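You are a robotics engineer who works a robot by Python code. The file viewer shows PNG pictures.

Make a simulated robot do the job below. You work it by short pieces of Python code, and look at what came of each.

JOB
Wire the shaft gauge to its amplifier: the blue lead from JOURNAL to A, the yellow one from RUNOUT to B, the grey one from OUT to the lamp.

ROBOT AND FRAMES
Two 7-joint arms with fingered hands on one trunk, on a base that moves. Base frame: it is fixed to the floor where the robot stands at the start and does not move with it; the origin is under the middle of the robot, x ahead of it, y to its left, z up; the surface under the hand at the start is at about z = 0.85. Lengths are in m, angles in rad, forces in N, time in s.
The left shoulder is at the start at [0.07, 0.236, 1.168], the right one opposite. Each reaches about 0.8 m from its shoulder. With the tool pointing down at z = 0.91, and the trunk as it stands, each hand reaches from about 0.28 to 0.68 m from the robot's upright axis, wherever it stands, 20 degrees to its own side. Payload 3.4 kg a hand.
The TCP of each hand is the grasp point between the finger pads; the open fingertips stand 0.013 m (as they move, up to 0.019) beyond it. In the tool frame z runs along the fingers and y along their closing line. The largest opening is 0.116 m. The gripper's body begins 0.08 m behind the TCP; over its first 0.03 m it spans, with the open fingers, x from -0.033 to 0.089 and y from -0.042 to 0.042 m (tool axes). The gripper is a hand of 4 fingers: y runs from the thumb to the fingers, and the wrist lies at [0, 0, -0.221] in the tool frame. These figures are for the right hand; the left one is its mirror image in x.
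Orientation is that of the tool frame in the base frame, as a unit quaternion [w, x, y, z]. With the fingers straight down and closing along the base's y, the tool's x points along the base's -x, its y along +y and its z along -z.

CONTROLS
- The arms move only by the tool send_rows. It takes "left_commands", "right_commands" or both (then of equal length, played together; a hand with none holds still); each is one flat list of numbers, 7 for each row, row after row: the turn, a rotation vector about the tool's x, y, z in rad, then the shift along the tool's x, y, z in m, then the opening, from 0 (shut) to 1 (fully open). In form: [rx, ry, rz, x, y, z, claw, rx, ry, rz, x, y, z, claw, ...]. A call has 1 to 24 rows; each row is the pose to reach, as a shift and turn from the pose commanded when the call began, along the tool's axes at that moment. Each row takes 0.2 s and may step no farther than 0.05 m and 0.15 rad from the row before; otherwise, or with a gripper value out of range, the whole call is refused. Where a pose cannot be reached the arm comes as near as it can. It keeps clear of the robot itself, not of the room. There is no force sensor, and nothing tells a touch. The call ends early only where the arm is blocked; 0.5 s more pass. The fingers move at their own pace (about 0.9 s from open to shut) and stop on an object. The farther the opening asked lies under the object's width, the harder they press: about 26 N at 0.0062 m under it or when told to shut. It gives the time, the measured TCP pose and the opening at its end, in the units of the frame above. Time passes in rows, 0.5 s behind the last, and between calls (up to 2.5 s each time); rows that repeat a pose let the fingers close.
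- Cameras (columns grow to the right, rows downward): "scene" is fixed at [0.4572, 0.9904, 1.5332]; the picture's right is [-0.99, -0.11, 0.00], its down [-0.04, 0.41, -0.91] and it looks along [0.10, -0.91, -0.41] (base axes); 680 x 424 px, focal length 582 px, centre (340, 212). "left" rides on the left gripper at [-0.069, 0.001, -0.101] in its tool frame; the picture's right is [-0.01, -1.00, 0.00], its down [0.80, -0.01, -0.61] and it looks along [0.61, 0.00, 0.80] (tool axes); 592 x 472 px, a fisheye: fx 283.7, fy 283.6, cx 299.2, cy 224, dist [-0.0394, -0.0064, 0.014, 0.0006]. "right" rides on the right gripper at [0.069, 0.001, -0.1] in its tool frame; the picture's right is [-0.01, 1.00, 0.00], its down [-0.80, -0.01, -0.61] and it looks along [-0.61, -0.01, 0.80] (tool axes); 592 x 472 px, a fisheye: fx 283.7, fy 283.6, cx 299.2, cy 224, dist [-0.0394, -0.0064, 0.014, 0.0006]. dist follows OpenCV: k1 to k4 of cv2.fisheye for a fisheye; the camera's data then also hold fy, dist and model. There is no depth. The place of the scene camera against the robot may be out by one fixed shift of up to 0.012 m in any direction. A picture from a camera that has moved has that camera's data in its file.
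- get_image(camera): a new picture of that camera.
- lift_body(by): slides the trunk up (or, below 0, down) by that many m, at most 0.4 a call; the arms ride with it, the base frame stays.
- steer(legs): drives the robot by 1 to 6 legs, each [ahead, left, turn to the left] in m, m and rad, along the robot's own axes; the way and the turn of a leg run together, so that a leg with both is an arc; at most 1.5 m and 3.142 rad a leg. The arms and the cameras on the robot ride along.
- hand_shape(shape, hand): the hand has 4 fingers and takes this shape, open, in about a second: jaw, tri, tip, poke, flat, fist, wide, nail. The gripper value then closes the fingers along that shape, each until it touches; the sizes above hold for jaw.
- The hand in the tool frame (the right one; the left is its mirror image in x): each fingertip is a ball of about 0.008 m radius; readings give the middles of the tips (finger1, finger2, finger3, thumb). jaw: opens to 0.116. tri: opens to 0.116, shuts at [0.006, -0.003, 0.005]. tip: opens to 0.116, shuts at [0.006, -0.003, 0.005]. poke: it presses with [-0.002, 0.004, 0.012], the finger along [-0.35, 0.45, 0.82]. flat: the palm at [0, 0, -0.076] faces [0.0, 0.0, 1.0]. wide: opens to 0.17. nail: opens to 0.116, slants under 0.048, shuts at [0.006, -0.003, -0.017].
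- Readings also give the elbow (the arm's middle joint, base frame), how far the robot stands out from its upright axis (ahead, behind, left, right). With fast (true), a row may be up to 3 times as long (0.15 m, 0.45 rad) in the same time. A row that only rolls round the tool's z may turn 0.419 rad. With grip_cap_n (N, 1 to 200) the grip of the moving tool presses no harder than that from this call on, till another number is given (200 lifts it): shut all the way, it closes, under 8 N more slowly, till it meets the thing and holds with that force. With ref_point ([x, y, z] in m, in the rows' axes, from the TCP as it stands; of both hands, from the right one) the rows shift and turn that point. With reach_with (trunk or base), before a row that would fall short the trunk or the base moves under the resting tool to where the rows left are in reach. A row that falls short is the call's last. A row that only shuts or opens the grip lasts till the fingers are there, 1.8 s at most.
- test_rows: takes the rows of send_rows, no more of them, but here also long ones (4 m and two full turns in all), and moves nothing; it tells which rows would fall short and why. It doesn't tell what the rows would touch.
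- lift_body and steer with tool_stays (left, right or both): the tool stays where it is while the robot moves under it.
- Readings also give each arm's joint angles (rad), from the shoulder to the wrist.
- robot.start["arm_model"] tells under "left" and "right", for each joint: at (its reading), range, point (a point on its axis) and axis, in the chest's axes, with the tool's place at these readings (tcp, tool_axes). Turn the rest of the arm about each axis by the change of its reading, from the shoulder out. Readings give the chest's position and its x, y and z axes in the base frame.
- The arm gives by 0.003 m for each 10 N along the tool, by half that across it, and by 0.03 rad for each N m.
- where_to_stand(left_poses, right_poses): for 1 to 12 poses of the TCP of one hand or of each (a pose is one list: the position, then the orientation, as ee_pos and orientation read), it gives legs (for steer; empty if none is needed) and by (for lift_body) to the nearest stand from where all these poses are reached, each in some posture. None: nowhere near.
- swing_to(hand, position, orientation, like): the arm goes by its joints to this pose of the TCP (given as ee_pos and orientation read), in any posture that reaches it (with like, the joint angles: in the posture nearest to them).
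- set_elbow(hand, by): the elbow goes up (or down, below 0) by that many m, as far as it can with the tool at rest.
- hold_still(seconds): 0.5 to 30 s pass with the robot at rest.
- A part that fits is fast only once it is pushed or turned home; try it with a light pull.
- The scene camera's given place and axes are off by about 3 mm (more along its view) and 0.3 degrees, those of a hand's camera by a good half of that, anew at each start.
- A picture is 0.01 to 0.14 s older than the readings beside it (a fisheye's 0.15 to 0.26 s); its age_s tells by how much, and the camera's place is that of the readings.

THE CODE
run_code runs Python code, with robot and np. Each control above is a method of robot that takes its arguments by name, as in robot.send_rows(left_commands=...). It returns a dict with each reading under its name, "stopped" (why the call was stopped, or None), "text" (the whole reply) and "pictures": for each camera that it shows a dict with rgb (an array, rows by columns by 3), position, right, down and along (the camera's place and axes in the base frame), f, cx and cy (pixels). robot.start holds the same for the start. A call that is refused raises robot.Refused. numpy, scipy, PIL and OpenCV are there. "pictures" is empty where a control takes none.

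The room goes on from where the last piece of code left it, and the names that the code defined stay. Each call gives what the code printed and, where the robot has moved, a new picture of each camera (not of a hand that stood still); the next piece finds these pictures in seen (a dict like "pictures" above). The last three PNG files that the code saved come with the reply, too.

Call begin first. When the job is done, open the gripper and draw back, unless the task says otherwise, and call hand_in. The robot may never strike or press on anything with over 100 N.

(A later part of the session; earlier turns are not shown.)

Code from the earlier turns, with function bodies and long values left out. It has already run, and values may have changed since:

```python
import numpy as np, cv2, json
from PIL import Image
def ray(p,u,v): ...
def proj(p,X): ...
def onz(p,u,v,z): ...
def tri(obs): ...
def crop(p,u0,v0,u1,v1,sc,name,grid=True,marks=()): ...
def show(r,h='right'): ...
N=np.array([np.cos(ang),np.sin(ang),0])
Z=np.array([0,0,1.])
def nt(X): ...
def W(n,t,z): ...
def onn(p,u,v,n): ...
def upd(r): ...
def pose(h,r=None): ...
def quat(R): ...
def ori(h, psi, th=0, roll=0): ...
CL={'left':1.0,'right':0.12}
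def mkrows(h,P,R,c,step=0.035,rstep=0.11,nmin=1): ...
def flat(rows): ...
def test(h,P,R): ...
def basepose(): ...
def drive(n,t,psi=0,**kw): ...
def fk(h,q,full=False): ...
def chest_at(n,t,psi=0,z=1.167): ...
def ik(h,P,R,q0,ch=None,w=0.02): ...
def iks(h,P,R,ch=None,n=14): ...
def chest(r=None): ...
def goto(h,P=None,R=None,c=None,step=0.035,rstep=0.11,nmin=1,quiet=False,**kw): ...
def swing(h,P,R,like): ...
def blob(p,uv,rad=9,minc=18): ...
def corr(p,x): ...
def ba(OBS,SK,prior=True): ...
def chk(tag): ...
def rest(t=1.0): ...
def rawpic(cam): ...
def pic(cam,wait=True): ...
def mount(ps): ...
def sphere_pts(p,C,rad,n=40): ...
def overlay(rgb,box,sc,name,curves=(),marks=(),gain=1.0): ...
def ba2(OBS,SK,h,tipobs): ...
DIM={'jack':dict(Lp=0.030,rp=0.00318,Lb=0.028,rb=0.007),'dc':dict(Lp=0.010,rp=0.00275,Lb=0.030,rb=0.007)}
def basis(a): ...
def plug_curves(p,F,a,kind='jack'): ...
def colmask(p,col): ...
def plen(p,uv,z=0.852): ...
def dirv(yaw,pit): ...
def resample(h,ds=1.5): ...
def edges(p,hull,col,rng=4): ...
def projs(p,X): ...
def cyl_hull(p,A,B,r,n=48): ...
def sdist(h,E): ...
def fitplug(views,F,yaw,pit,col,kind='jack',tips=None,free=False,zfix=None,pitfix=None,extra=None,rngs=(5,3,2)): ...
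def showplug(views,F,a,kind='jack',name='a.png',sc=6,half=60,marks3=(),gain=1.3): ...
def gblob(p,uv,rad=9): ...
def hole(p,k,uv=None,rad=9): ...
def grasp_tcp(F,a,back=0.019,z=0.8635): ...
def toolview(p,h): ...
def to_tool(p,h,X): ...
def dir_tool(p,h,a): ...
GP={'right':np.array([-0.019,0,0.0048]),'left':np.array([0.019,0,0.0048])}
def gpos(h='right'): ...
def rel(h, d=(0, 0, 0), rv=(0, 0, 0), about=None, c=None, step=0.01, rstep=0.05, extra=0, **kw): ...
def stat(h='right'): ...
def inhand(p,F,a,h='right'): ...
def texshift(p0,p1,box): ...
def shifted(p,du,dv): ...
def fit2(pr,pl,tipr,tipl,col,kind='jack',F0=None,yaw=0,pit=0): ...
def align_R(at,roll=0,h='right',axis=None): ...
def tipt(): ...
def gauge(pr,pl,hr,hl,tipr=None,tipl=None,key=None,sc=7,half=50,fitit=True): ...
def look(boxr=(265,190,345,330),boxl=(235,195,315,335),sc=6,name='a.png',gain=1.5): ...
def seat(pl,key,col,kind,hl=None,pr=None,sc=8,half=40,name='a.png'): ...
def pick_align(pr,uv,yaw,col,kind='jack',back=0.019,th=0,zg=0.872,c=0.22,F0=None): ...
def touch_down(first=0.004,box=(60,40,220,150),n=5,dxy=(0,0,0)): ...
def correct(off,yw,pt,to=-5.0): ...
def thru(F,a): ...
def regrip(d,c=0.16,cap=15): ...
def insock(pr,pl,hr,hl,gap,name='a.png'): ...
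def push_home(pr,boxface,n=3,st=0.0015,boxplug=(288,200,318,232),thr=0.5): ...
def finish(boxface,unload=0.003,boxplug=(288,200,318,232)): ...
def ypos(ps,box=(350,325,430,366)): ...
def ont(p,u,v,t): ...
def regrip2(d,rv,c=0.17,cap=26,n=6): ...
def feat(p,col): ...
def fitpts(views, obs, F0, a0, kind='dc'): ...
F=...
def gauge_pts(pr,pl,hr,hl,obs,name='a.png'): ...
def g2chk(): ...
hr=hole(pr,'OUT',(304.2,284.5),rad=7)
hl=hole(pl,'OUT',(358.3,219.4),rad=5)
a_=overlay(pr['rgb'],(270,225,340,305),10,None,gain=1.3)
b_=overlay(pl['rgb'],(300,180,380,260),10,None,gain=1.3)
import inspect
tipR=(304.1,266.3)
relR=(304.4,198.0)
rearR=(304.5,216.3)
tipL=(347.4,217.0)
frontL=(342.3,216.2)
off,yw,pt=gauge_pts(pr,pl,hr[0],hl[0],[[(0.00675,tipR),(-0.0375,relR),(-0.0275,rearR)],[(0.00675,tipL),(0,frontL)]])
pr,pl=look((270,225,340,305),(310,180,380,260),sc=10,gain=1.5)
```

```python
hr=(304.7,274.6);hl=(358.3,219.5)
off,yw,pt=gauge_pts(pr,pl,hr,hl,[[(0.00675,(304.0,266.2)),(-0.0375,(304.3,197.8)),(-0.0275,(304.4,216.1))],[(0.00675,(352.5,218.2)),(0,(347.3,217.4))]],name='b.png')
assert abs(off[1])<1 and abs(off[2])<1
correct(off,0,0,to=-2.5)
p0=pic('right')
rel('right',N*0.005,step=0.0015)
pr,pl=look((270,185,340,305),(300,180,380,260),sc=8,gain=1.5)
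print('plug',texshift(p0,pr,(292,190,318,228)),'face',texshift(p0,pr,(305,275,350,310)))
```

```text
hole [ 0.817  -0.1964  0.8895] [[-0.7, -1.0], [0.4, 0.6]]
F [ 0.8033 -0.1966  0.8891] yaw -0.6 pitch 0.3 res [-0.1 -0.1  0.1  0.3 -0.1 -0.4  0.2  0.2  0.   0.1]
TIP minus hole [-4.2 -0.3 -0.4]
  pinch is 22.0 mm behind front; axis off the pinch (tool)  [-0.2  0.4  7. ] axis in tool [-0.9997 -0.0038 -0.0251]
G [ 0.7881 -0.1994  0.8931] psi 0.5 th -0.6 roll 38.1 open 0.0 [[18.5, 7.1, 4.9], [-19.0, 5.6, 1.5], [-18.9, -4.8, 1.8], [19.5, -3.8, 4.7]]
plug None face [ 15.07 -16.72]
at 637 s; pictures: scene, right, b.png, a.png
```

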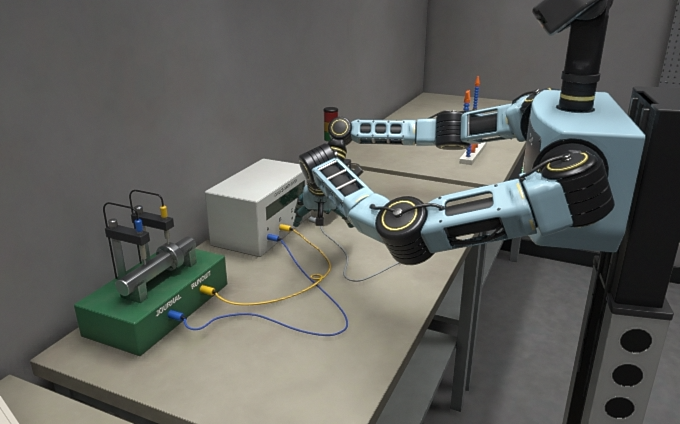

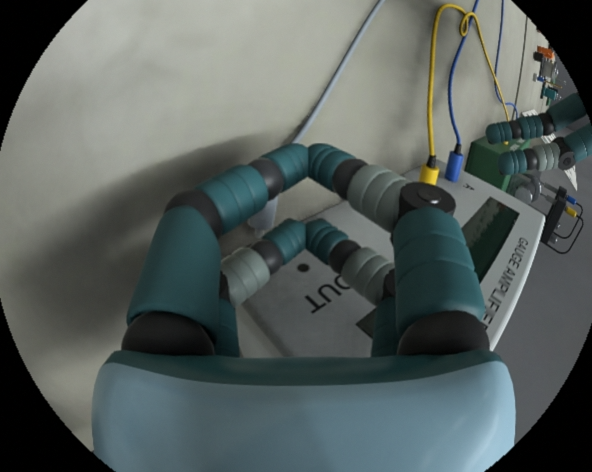

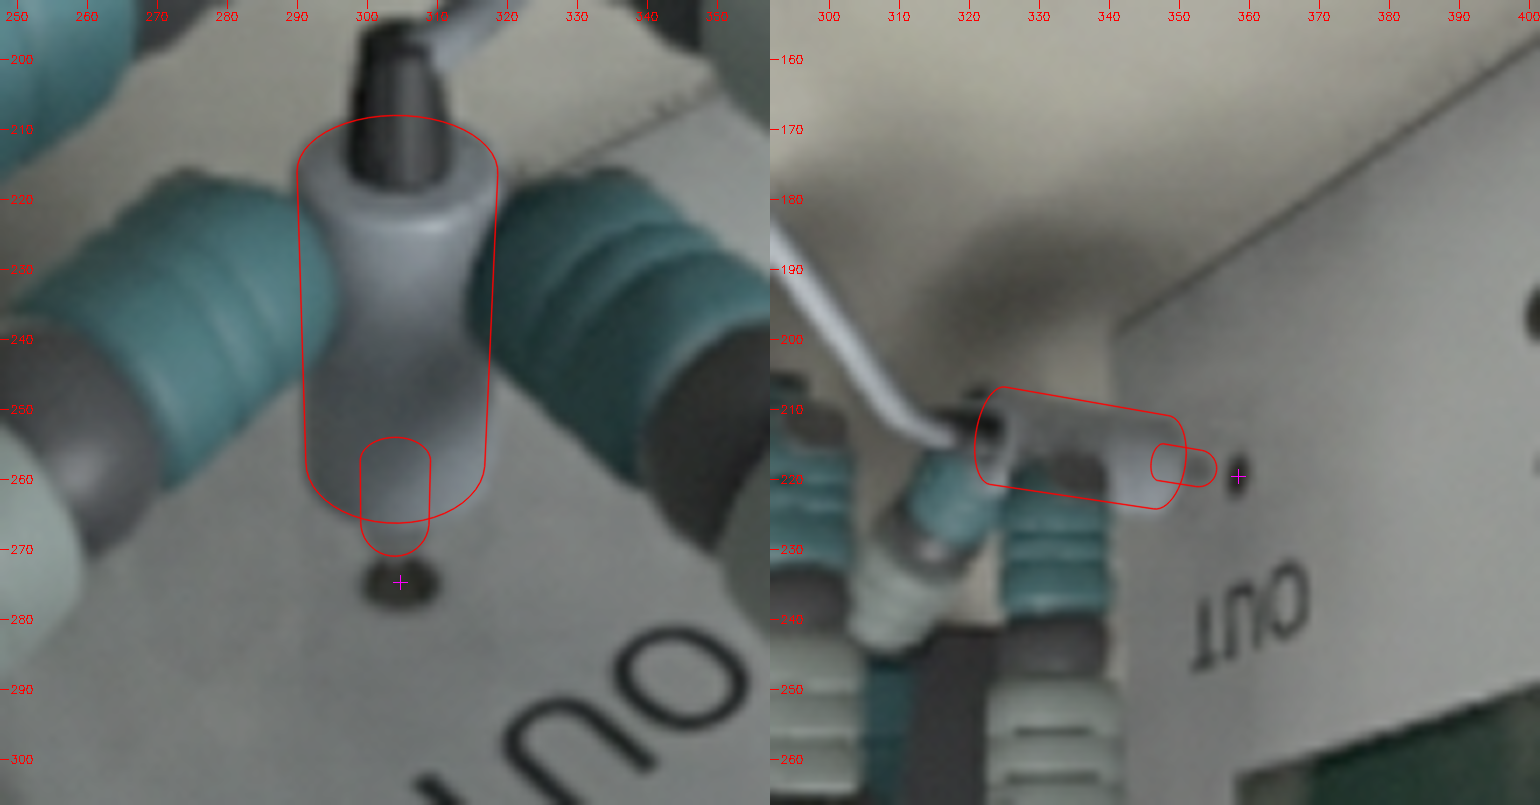

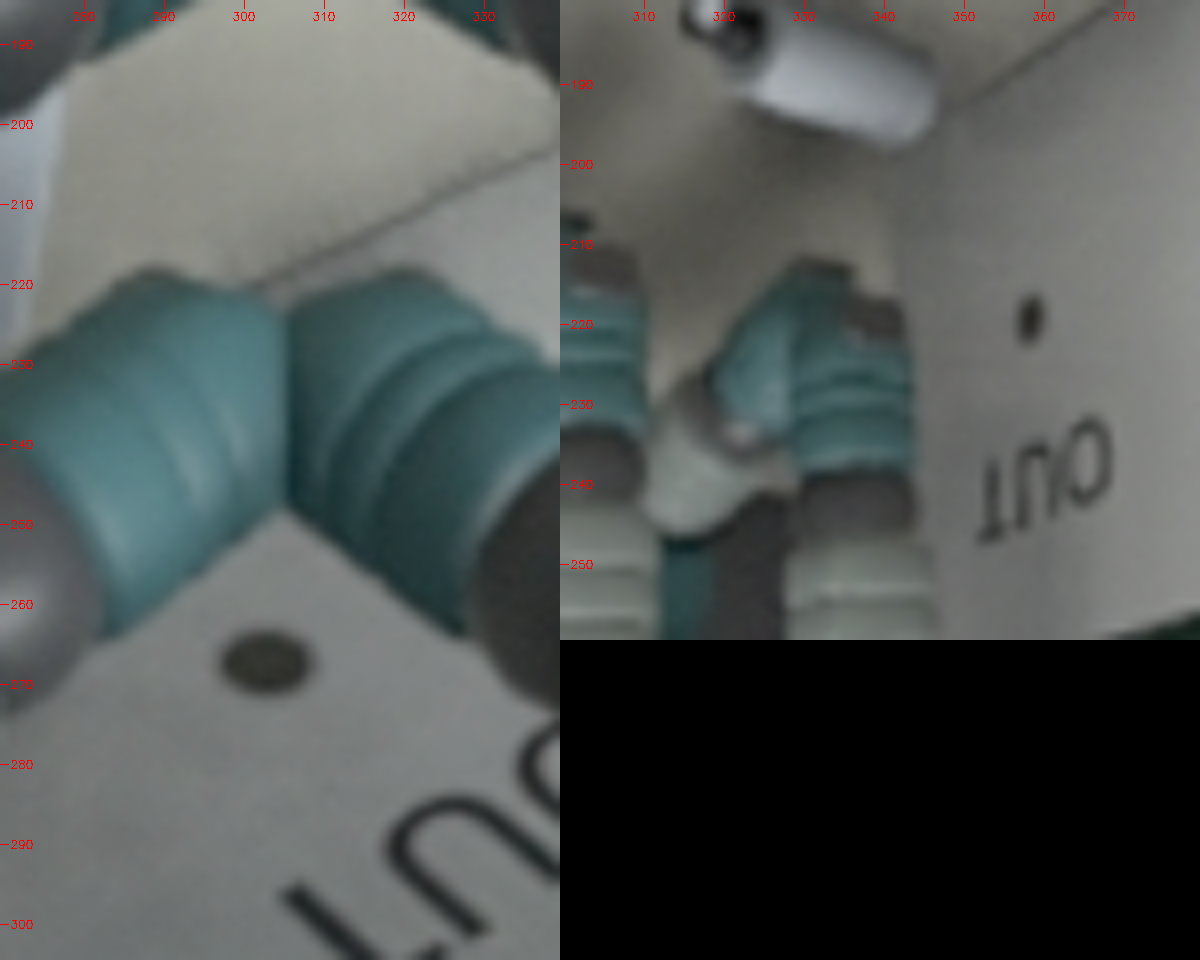

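```python
rel('right',-N*0.015+Z*0.01,step=0.008)
rel('right',c=0.45,extra=1)
pr=pic('right');pl=pic('left',False);stat()
Image.fromarray(np.hstack([pr['rgb'],pl['rgb']])).resize((592*3,int(472*1.5)),Image.LANCZOS).save('a.png')
g2chk()
print(GP)
```

```text
G [ 0.774  -0.199   0.9051] psi 0.5 th -0.7 roll 38.0 open 0.0518 [[18.8, 34.3, 5.2], [-19.0, 33.7, 5.6], [-18.6, -33.3, 4.3], [19.0, -34.1, 5.0]]
  g2 shift px [-0.8  -0.24] [ 0.4146 -0.2218  0.857 ] held None
{'right': array([-0.019 ,  0.    ,  0.0048]), 'left': array([0.019 , 0.    , 0.0048])}
at 641 s; pictures: scene, right, a.png
```

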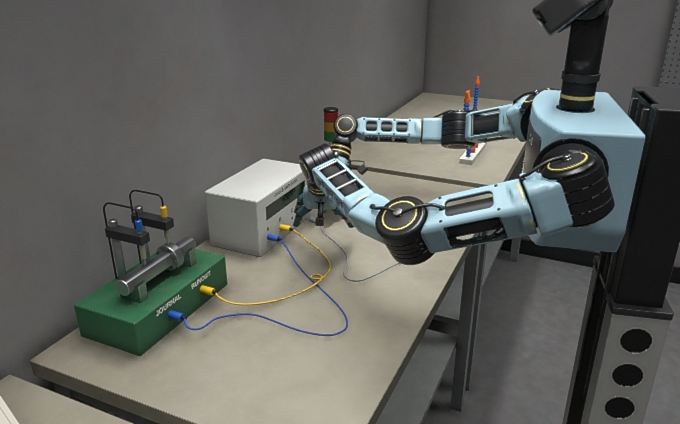

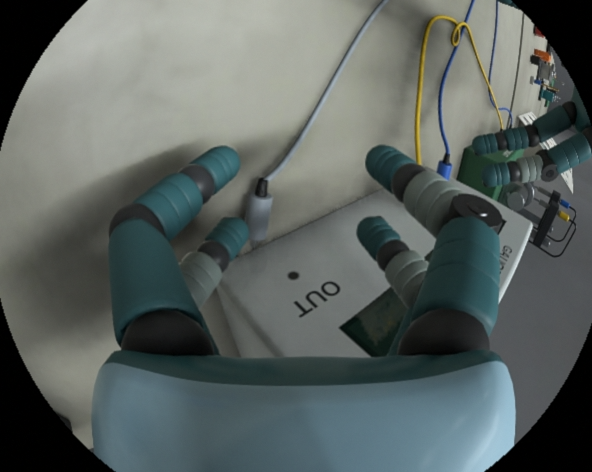

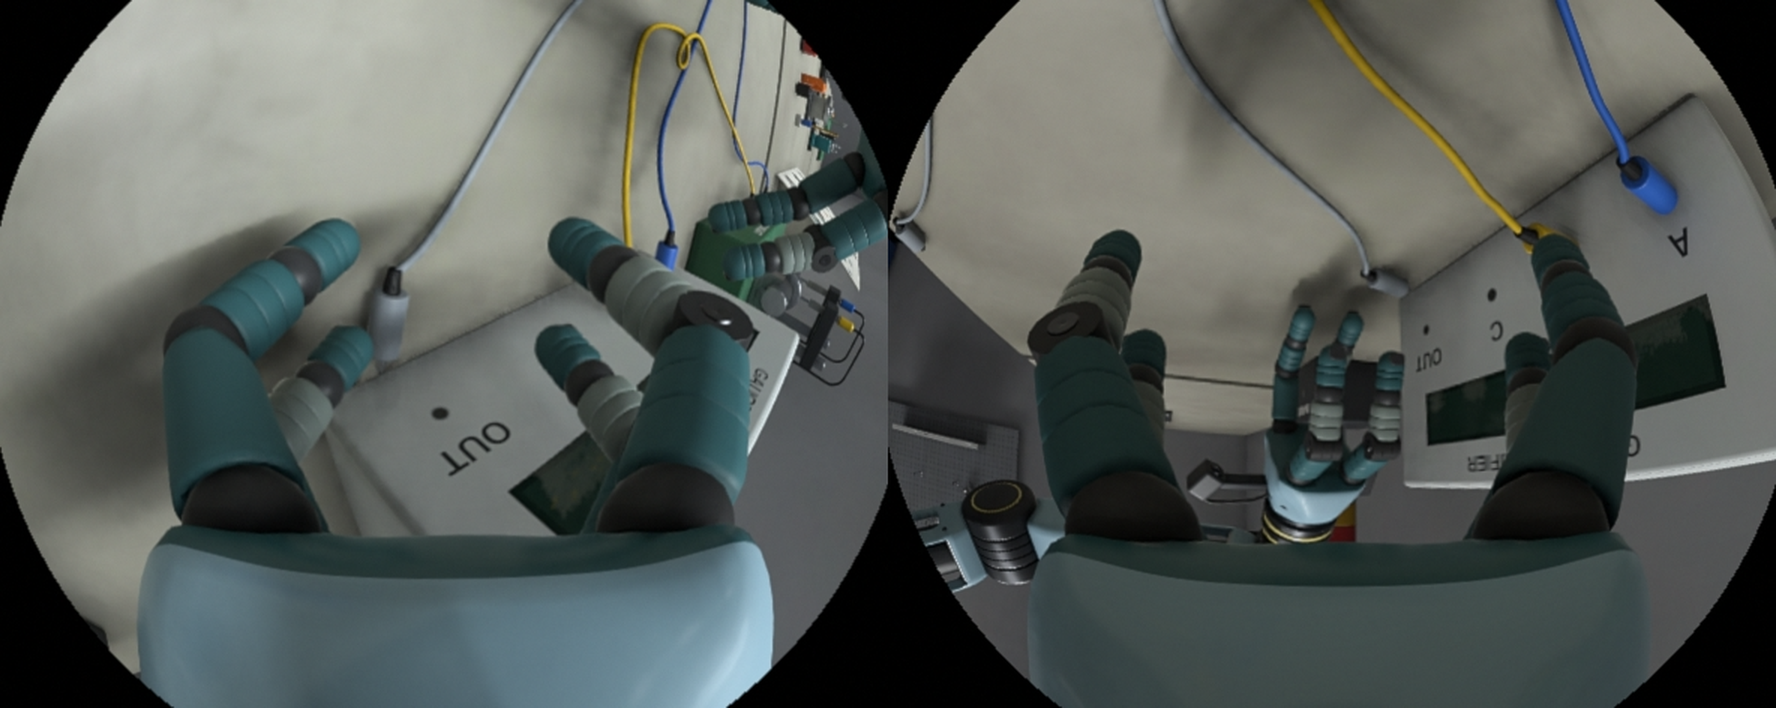

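```python
a=overlay(p0['rgb'],(265,185,345,300),7,None,gain=1.5)
b=overlay(pl['rgb'],(170,160,380,370),4,None,gain=1.8)
Hh=max(a.shape[0],b.shape[0]);pad=lambda x:np.pad(x,((0,Hh-x.shape[0]),(0,0),(0,0)))
Image.fromarray(np.hstack([pad(a),pad(b)])).save('a.png')
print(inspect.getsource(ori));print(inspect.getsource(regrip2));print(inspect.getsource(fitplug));print(DIM)
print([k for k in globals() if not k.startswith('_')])
```

```text
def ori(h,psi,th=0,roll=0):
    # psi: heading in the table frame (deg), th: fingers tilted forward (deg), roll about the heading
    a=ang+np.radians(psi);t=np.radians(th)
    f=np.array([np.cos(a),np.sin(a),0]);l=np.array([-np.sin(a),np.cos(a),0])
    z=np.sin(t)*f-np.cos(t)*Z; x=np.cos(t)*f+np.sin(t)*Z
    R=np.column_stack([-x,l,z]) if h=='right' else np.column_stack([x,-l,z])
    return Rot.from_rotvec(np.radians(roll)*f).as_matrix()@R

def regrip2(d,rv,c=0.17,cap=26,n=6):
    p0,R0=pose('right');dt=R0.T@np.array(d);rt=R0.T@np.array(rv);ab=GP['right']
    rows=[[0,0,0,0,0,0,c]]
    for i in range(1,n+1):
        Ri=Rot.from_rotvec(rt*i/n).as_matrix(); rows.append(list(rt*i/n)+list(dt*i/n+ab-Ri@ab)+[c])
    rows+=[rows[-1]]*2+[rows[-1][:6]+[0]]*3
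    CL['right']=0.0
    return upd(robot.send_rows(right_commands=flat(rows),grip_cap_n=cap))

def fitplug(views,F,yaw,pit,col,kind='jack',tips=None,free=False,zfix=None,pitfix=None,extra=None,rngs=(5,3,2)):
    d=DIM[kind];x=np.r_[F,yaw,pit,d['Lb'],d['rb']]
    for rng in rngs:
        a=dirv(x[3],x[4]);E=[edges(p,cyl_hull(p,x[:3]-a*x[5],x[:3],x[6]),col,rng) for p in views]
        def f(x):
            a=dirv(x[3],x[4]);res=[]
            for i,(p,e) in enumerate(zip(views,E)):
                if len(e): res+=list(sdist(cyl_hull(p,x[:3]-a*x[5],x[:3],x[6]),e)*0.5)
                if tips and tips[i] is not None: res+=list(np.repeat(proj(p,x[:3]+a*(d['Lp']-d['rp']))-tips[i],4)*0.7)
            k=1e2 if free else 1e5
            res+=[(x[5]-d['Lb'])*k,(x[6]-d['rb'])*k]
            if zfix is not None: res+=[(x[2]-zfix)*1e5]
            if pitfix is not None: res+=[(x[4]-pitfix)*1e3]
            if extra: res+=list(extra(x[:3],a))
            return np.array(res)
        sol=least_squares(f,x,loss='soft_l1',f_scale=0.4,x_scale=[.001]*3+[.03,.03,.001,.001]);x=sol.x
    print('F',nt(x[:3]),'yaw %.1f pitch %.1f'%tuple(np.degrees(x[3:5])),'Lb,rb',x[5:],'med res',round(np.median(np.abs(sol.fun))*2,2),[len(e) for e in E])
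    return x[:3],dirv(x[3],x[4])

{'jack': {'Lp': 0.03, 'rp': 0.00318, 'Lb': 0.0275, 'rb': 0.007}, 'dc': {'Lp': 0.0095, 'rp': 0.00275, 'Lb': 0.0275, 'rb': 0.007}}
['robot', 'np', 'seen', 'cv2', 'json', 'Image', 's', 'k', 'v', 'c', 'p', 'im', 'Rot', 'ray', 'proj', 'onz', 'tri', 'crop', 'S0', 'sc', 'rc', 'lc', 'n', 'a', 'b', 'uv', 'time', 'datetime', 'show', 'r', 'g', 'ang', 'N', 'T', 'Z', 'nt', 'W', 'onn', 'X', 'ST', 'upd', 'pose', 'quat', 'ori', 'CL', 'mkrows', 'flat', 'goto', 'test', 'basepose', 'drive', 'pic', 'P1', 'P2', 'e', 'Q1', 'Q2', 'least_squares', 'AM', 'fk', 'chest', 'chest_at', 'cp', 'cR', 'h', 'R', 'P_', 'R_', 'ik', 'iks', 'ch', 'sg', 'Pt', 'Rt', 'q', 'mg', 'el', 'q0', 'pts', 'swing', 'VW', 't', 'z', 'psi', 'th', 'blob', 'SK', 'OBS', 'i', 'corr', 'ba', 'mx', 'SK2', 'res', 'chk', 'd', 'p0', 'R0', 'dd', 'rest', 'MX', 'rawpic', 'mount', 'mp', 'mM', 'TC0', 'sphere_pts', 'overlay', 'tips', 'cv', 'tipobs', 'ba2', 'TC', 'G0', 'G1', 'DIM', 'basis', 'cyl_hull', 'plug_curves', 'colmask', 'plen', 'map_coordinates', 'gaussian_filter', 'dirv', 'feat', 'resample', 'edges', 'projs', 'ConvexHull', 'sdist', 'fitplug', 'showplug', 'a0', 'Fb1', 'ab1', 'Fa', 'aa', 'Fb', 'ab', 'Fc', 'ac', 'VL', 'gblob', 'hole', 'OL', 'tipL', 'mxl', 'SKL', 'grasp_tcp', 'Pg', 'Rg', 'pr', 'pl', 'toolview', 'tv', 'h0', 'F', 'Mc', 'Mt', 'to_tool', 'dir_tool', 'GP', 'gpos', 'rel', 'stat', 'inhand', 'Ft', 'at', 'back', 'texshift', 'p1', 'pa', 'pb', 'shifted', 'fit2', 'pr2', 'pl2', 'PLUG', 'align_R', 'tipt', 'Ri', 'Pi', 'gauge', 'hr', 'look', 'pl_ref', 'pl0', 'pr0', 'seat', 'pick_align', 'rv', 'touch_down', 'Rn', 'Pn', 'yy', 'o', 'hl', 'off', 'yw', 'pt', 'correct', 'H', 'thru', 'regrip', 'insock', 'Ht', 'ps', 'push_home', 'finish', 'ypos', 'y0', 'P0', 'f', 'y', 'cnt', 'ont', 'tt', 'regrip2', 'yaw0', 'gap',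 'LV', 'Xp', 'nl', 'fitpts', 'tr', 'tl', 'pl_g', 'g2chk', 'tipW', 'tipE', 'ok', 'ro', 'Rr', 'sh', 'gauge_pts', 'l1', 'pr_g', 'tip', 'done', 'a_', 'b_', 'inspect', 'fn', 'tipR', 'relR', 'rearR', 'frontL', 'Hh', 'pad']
at 641 s; pictures: a.png
```

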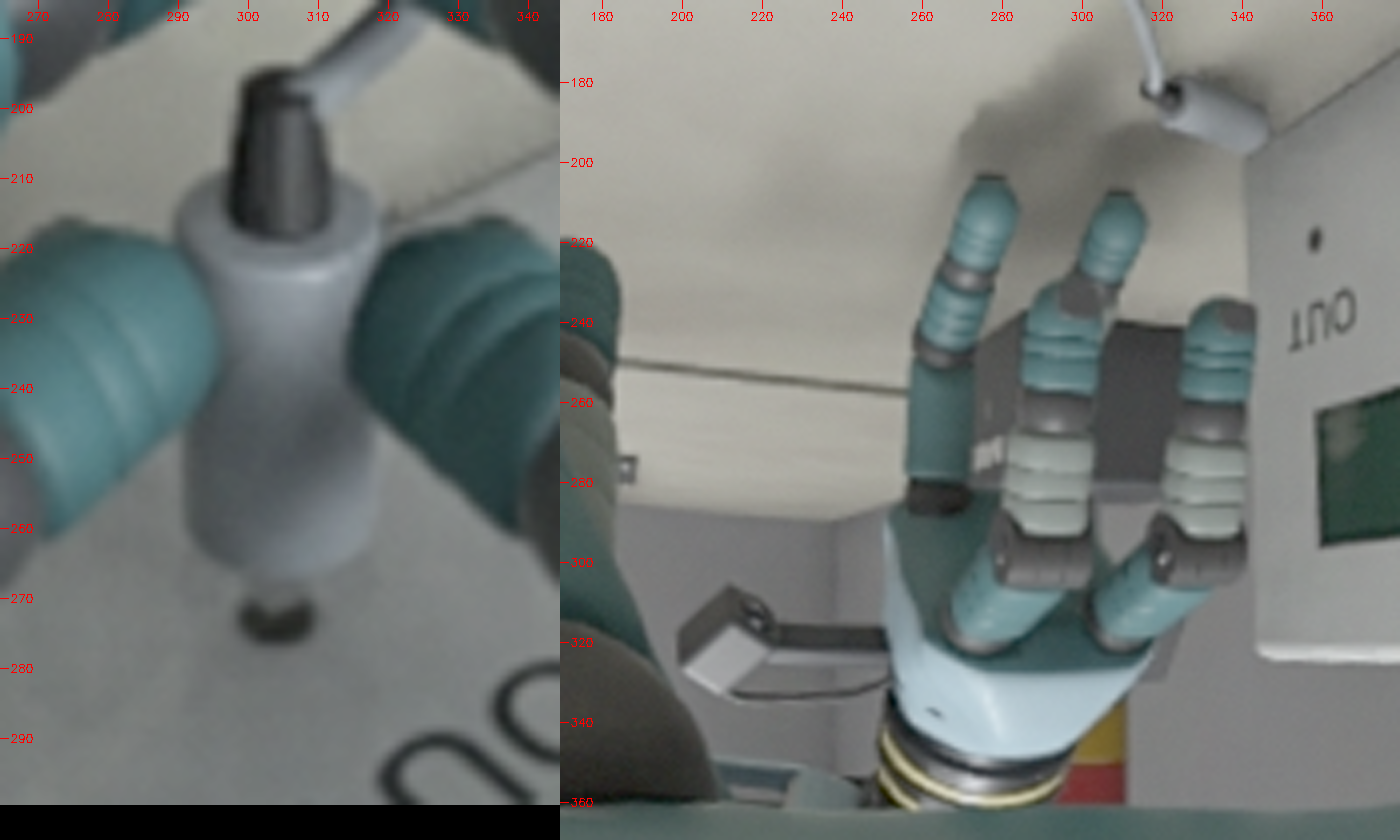

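```python
rel('right',-N*0.03+Z*0.03,step=0.015)
Rn=ori('right',0,0,0);Gt=W(0.735,-0.215,0.93)
goto('right',Gt-Rn@GP['right'],Rn,c=0.3)
pr=pic('right');pl=pic('left',False);stat()
r=upd(robot.hand_shape(shape='nail',hand='right'));print(r['text'][:3000])
CL['right']=1.0
rel('right',c=0.2,extra=3);stat()
pr2=pic('right');pl2=pic('left',False)
Image.fromarray(np.vstack([np.hstack([pr['rgb'],pl['rgb']]),np.hstack([pr2['rgb'],pl2['rgb']])])).resize((int(592*2*1.4),int(472*2*1.4)),Image.LANCZOS).save('a.png')
```

```text
right at [ 0.7169 -0.2152  0.934 ] err mm [ 0.9 -0.2 -0.8] rot err deg 0.27 open 0.0349 q [ 1.24  0.72 -1.17  1.37  1.29 -1.69 -0.79]
G [ 0.736  -0.2147  0.9291] psi 0.2 th 0.1 roll 0.1 open 0.0349 [[19.0, 24.7, 4.8], [-18.4, 24.4, 5.0], [-18.6, -25.3, 4.9], [19.1, -26.4, 3.9]]
time_s: 646.3
left_ee_pos: [0.6388, -0.2805, 0.9423]
left_orientation: [0.205, 0.695, -0.653, 0.219]
left_opening: 0.1161
left_shape: jaw
left_fingertips: [[-0.019, 0.0653, 0.0052], [0.0182, 0.0657, 0.0048], [0.019, -0.0658, 0.0049], [-0.0196, -0.066, 0.0045]]
left_joint angles: [1.166, 0.093, -1.114, 1.103, -1.812, 1.197, 1.011]
left_elbow: [0.44, 0.0831, 1.0943]
right_ee_pos: [0.6133, -0.4291, 0.9339]
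right_orientation: [0.001, 0.157, 0.988, 0.001]
right_opening: 0.1147
right_shape: nail
right_fingertips: [[0.0185, 0.0631, 0.005], [-0.0189, 0.0629, 0.0045], [-0.019, -0.0637, 0.0068], [0.0191, -0.0654, 0.0054]]
right_joint angles: [1.244, 0.724, -1.169, 1.365, 1.292, -1.688, -0.792]
right_elbow: [0.3259, -0.5381, 1.1287]
trunk travel left (down, up): [-0.696, 0.244]
robot x, y, heading: [0.0885, -0.1138, -0.111]
stands out: [0.646, 0.263, 0.31, 0.472]
chest position: [0.0914, -0.114, 1.189]
chest axes: [[0.9938, -0.111, -0.0035], [0.111, 0.9938, 0.001], [0.0033, -0.0014, 1.0]]
G [ 0.736  -0.2147  0.9291] psi 0.2 th 0.1 roll 0.1 open 0.0234 [[18.9, 20.3, -18.0], [-19.0, 20.3, -16.3], [-19.0, -19.7, -17.0], [19.4, -20.1, -17.4]]
at 650 s; pictures: scene, right, a.png
```

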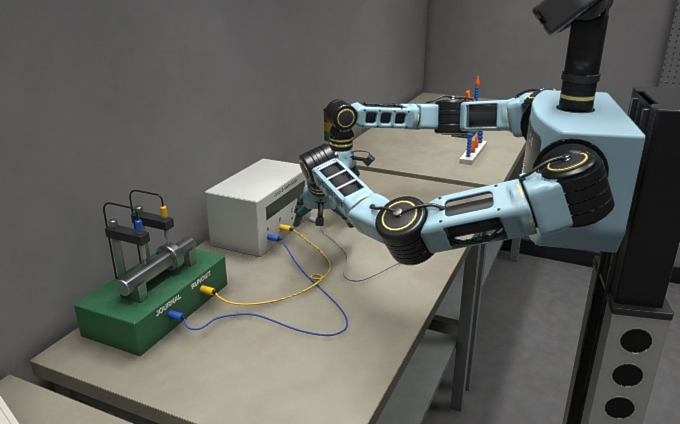

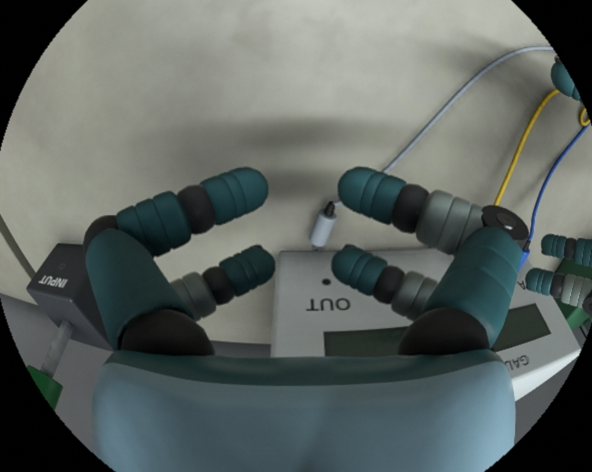

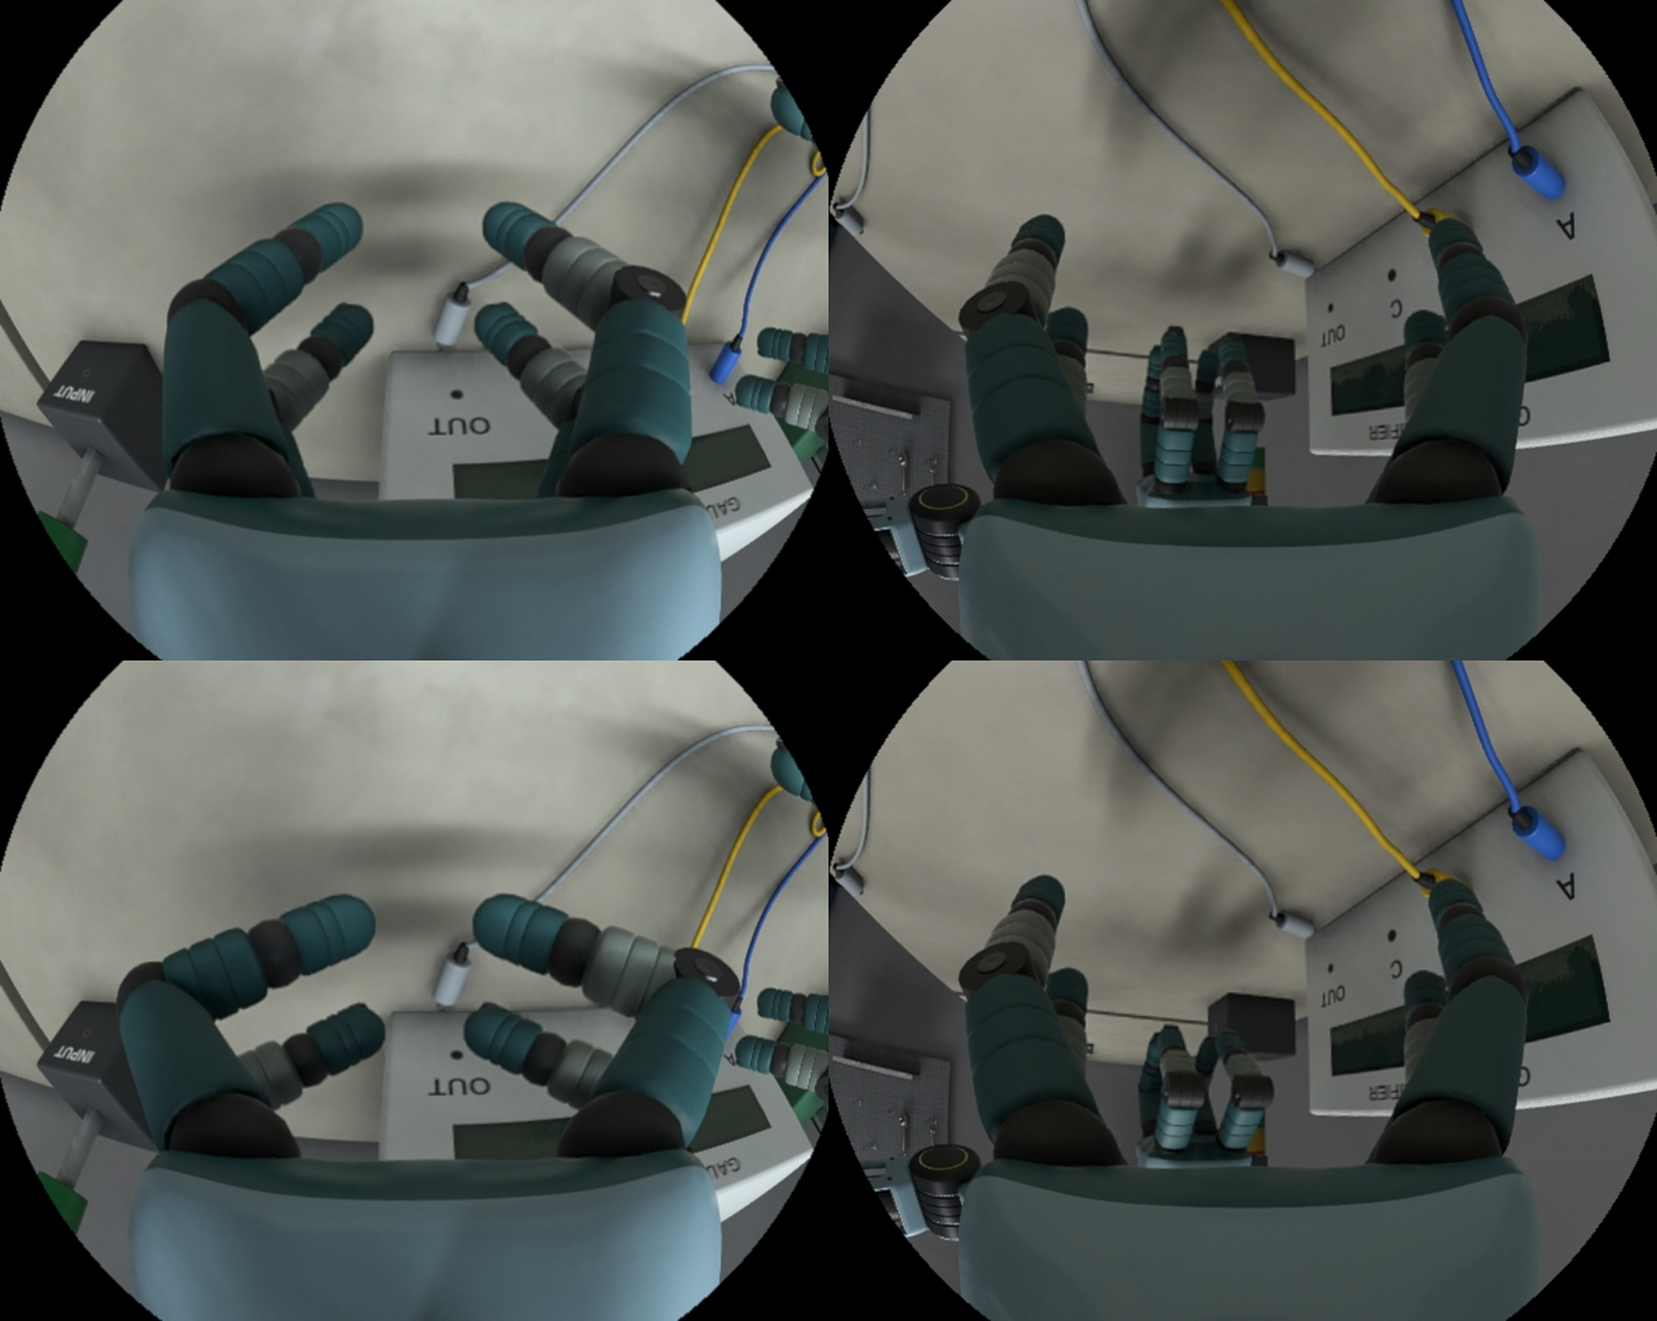

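```python
rel('right',c=0.1,extra=2);stat();pa=pic('right')
rel('right',c=0.0,extra=2,grip_cap_n=5);stat();pb=pic('right')
r=upd(robot.hand_shape(shape='jaw',hand='right'));CL['right']=1.0
rel('right',c=0.1,extra=3);stat();pc=pic('right')
rel('right',c=0.0,extra=3,grip_cap_n=1);stat()
rel('right',c=0.0,extra=3,grip_cap_n=5);stat()
rel('right',c=0.0,extra=3,grip_cap_n=15);stat()
rel('right',c=0.0,extra=3,grip_cap_n=26);stat()
rel('right',c=0.3,extra=2)
Image.fromarray(np.hstack([overlay(p['rgb'],(240,130,370,300),4,None,gain=1.7) for p in (pa,pb,pc)])).save('a.png')
```

```text
G [ 0.736  -0.2147  0.9291] psi 0.2 th 0.1 roll 0.1 open 0.0115 [[18.6, 13.9, -16.6], [-19.1, 13.4, -16.9], [-19.1, -14.0, -17.3], [19.7, -14.1, -17.0]]
G [ 0.736  -0.2147  0.9291] psi 0.2 th 0.1 roll 0.1 open 0.0 [[19.3, 6.1, -18.0], [-18.9, 6.7, -16.3], [-19.7, -5.6, -17.1], [19.1, -5.6, -18.3]]
G [ 0.736  -0.2147  0.9291] psi 0.2 th 0.1 roll 0.1 open 0.0109 [[19.2, 13.9, 4.5], [-19.6, 13.3, 5.4], [-19.1, -14.3, 5.2], [19.2, -14.3, 5.0]]
G [ 0.736  -0.2147  0.9291] psi 0.2 th 0.1 roll 0.1 open 0.0 [[19.6, 6.3, 4.6], [-19.5, 8.4, 5.1], [-18.4, -6.0, 4.6], [18.8, -6.8, 4.0]]
G [ 0.736  -0.2147  0.9291] psi 0.2 th 0.1 roll 0.1 open 0.0 [[19.6, 6.3, 4.6], [-19.2, 5.8, 4.2], [-19.5, -5.3, 4.6], [18.7, -6.1, 4.9]]
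G [ 0.736  -0.2147  0.9291] psi 0.2 th 0.1 roll 0.1 open 0.0 [[18.6, 4.5, 5.1], [-19.2, 5.8, 4.2], [-19.5, -5.3, 4.6], [19.1, -4.8, 4.3]]
G [ 0.736  -0.2147  0.9291] psi 0.2 th 0.1 roll 0.1 open 0.0 [[18.6, 4.5, 5.1], [-18.6, 4.0, 3.7], [-18.9, -4.1, 4.5], [19.6, -4.1, 4.2]]
at 664 s; pictures: scene, right, a.png
```

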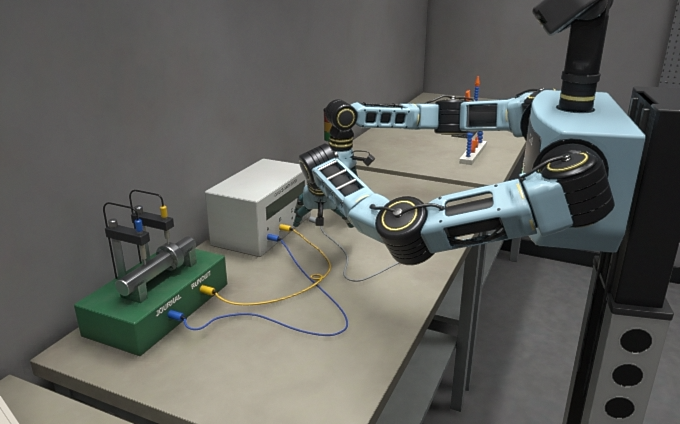

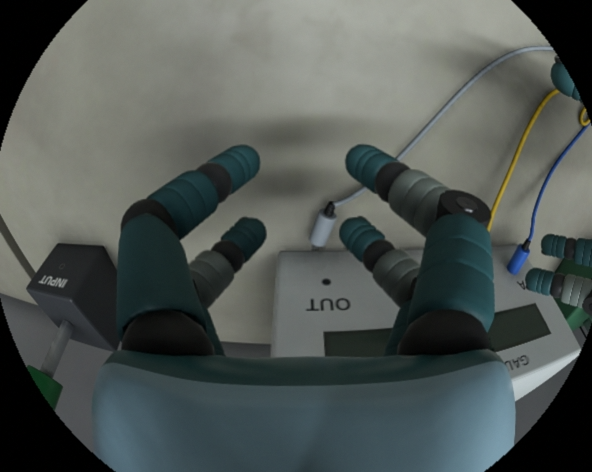

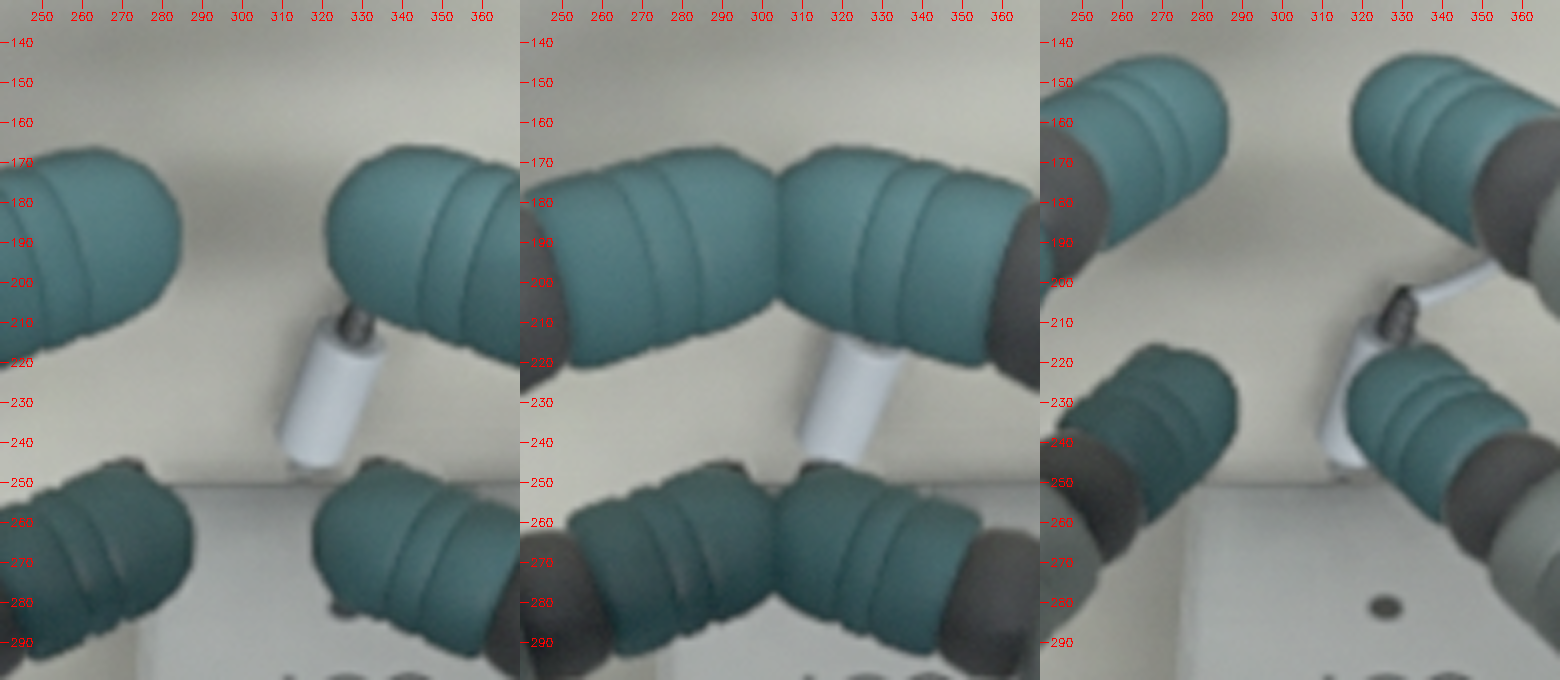

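```python
PL0,RL0=pose('left')
rel('left',Z*0.07,step=0.02)
pl=pic('left');pr=pic('right',False)
PR,RR=pose('right')
cv_=[]
for zz in np.arange(-0.2,-0.05,0.02):
    cv_.append(np.array([proj(pl,PR+RR@np.array([x,0,zz])) for x in np.arange(-0.06,-0.019,0.01)]))
for x in np.arange(-0.06,-0.019,0.01):
    cv_.append(np.array([proj(pl,PR+RR@np.array([x,0,zz])) for zz in np.arange(-0.2,-0.05,0.02)]))
Image.fromarray(np.hstack([overlay(pl['rgb'],(220,220,360,380),5,None,gain=1.8),overlay(pl['rgb'],(220,220,360,380),5,None,cv_,[],1.8)])).save('a.png')
print(nt(pl['position']))
```

```text
Traceback (most recent call last):
  File "code110", line 10, in <module>
    Image.fromarray(np.hstack([overlay(pl['rgb'],(220,220,360,380),5,None,gain=1.8),overlay(pl['rgb'],(220,220,360,380),5,None,cv_,[],1.8)])).save('a.png')
                                                                                    ~~~~~~~^^^^^^^^^^^^^^^^^^^^^^^^^^^^^^^^^^^^^^^^^^^^^^^
  File "code21", line 20, in overlay
    for c,col in curves:
        ^^^^^
ValueError: too many values to unpack (expected 2)
at 667 s; pictures: scene, left
```

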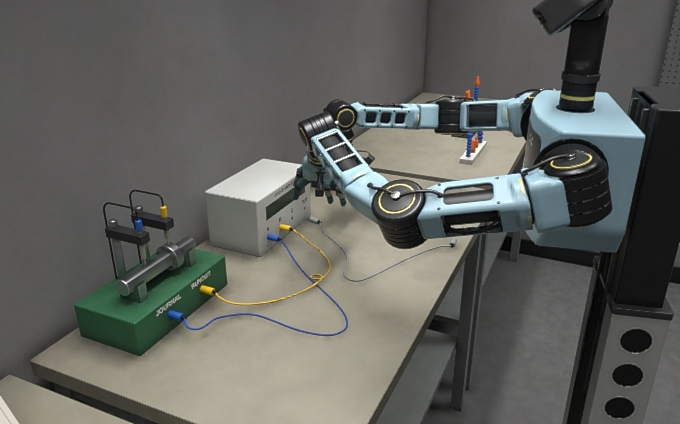

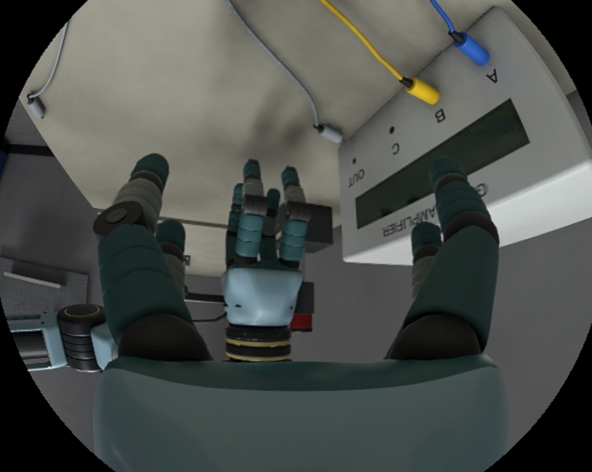

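```python
cv2_=[(c,(255,0,0)) for c in cv_]
Image.fromarray(np.hstack([overlay(pl['rgb'],(220,220,360,380),5,None,gain=1.8),overlay(pl['rgb'],(220,220,360,380),5,None,cv2_,[],1.8)])).save('a.png')
def ontool(p,uv,y=0):
    o=RR.T@(p['position']-PR);d=RR.T@ray(p,*uv);return o+d*(y-o[1])/d[1]
for uv in [(314,282),(314,313),(300,283),(299,314)]: print(uv,[np.round(ontool(pl,uv,y)*1000,1) for y in(0,0.01)])
F0=onz(pr,320,240,0.857)
F,a=fitplug([pr,pl],F0,np.radians(-14),0,'grey','dc',zfix=0.857,pitfix=0)
showplug([pr,pl],F,a,'dc',half=40,sc=8,name='b.png')
```

```text
Traceback (most recent call last):
  File "code111", line 5, in <module>
    for uv in [(314,282),(314,313),(300,283),(299,314)]: print(uv,[np.round(ontool(pl,uv,y)*1000,1) for y in(0,0.01)])
                                                                            ~~~~~~^^^^^^^^^
  File "code111", line 4, in ontool
    o=RR.T@(p['position']-PR);d=RR.T@ray(p,*uv);return o+d*(y-o[1])/d[1]
                                ~~~~^~~~~~~~~~~
ValueError: matmul: Input operand 1 has a mismatch in its core dimension 0, with gufunc signature (n?,k),(k,m?)->(n?,m?) (size 2 is different from 3)
at 667 s; pictures: a.png
```

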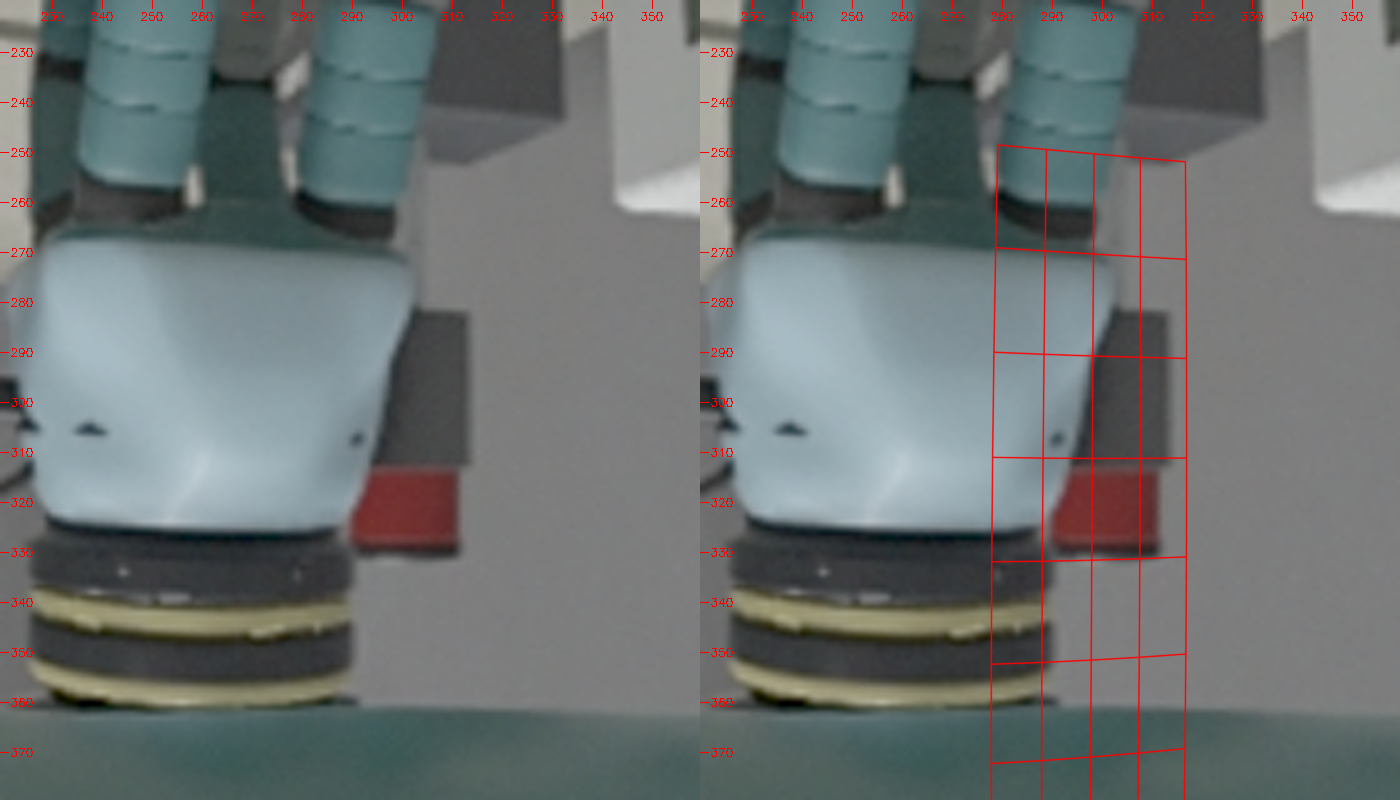

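```python
F0=onz(pr,318,241,0.857)
F,a=fitplug([pr,pl],F0,np.radians(-14),0,'grey','dc',zfix=0.857,pitfix=0)
showplug([pr,pl],F,a,'dc',half=40,sc=8,name='b.png')
print(nt(F-a*0.035))
```

```text
F [ 0.8017 -0.2038  0.857 ] yaw -15.3 pitch 0.0 Lb,rb [0.0275 0.007 ] med res 0.5 [63, 38]
[ 0.7679 -0.1945  0.857 ]
at 667 s; pictures: b.png
```

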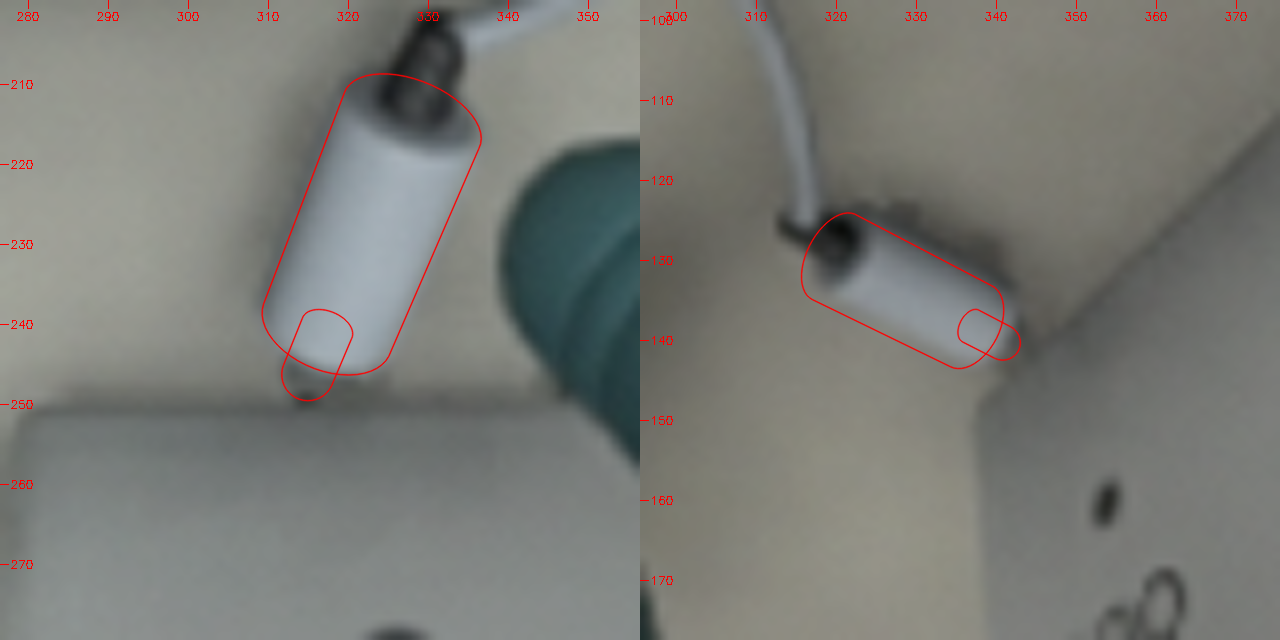

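```python
Rn=ori('right',-15,0,0);Gt=F-a*0.0345;Gt[2]=0.885
goto('right',Gt-N*0.02-Rn@GP['right'],Rn,c=0.13)
rel('left',-Z*0.05,step=0.02)
rel('right',N*0.016,step=0.006)
pr=pic('right');pl=pic('left',False);stat()
F,a,d,rv=pick_align(pr,None,-15,'grey','dc',back=0.0345,th=0,zg=0.872,F0=F)
Image.fromarray(np.hstack([overlay(pr['rgb'],(240,130,380,290),5,None,plug_curves(pr,F,a,'dc'),[],1.5),overlay(pl['rgb'],(240,140,400,340),4,None,gain=1.7)])).save('a.png')
```

```text
right at [ 0.7289 -0.1908  0.8886] err mm [-1.2 -1.1 -1.2] rot err deg 0.37 open 0.0151 q [ 1.19  0.6  -1.19  1.2   1.22 -1.61 -0.56]
G [ 0.763  -0.1952  0.8846] psi -15.1 th -0.3 roll 0.2 open 0.0144 [[19.1, 16.1, 5.2], [-19.4, 15.2, 4.8], [-19.7, -15.2, 4.4], [18.7, -15.1, 5.0]]
F [ 0.8033 -0.2038  0.857 ] yaw -14.3 pitch 0.0 Lb,rb [0.0275 0.007 ] med res 0.27 [43]
move [  5.9   0.7 -12.3] turn [-0.2 -0.1  0.9]
at 671 s; pictures: scene, right, left, a.png
```

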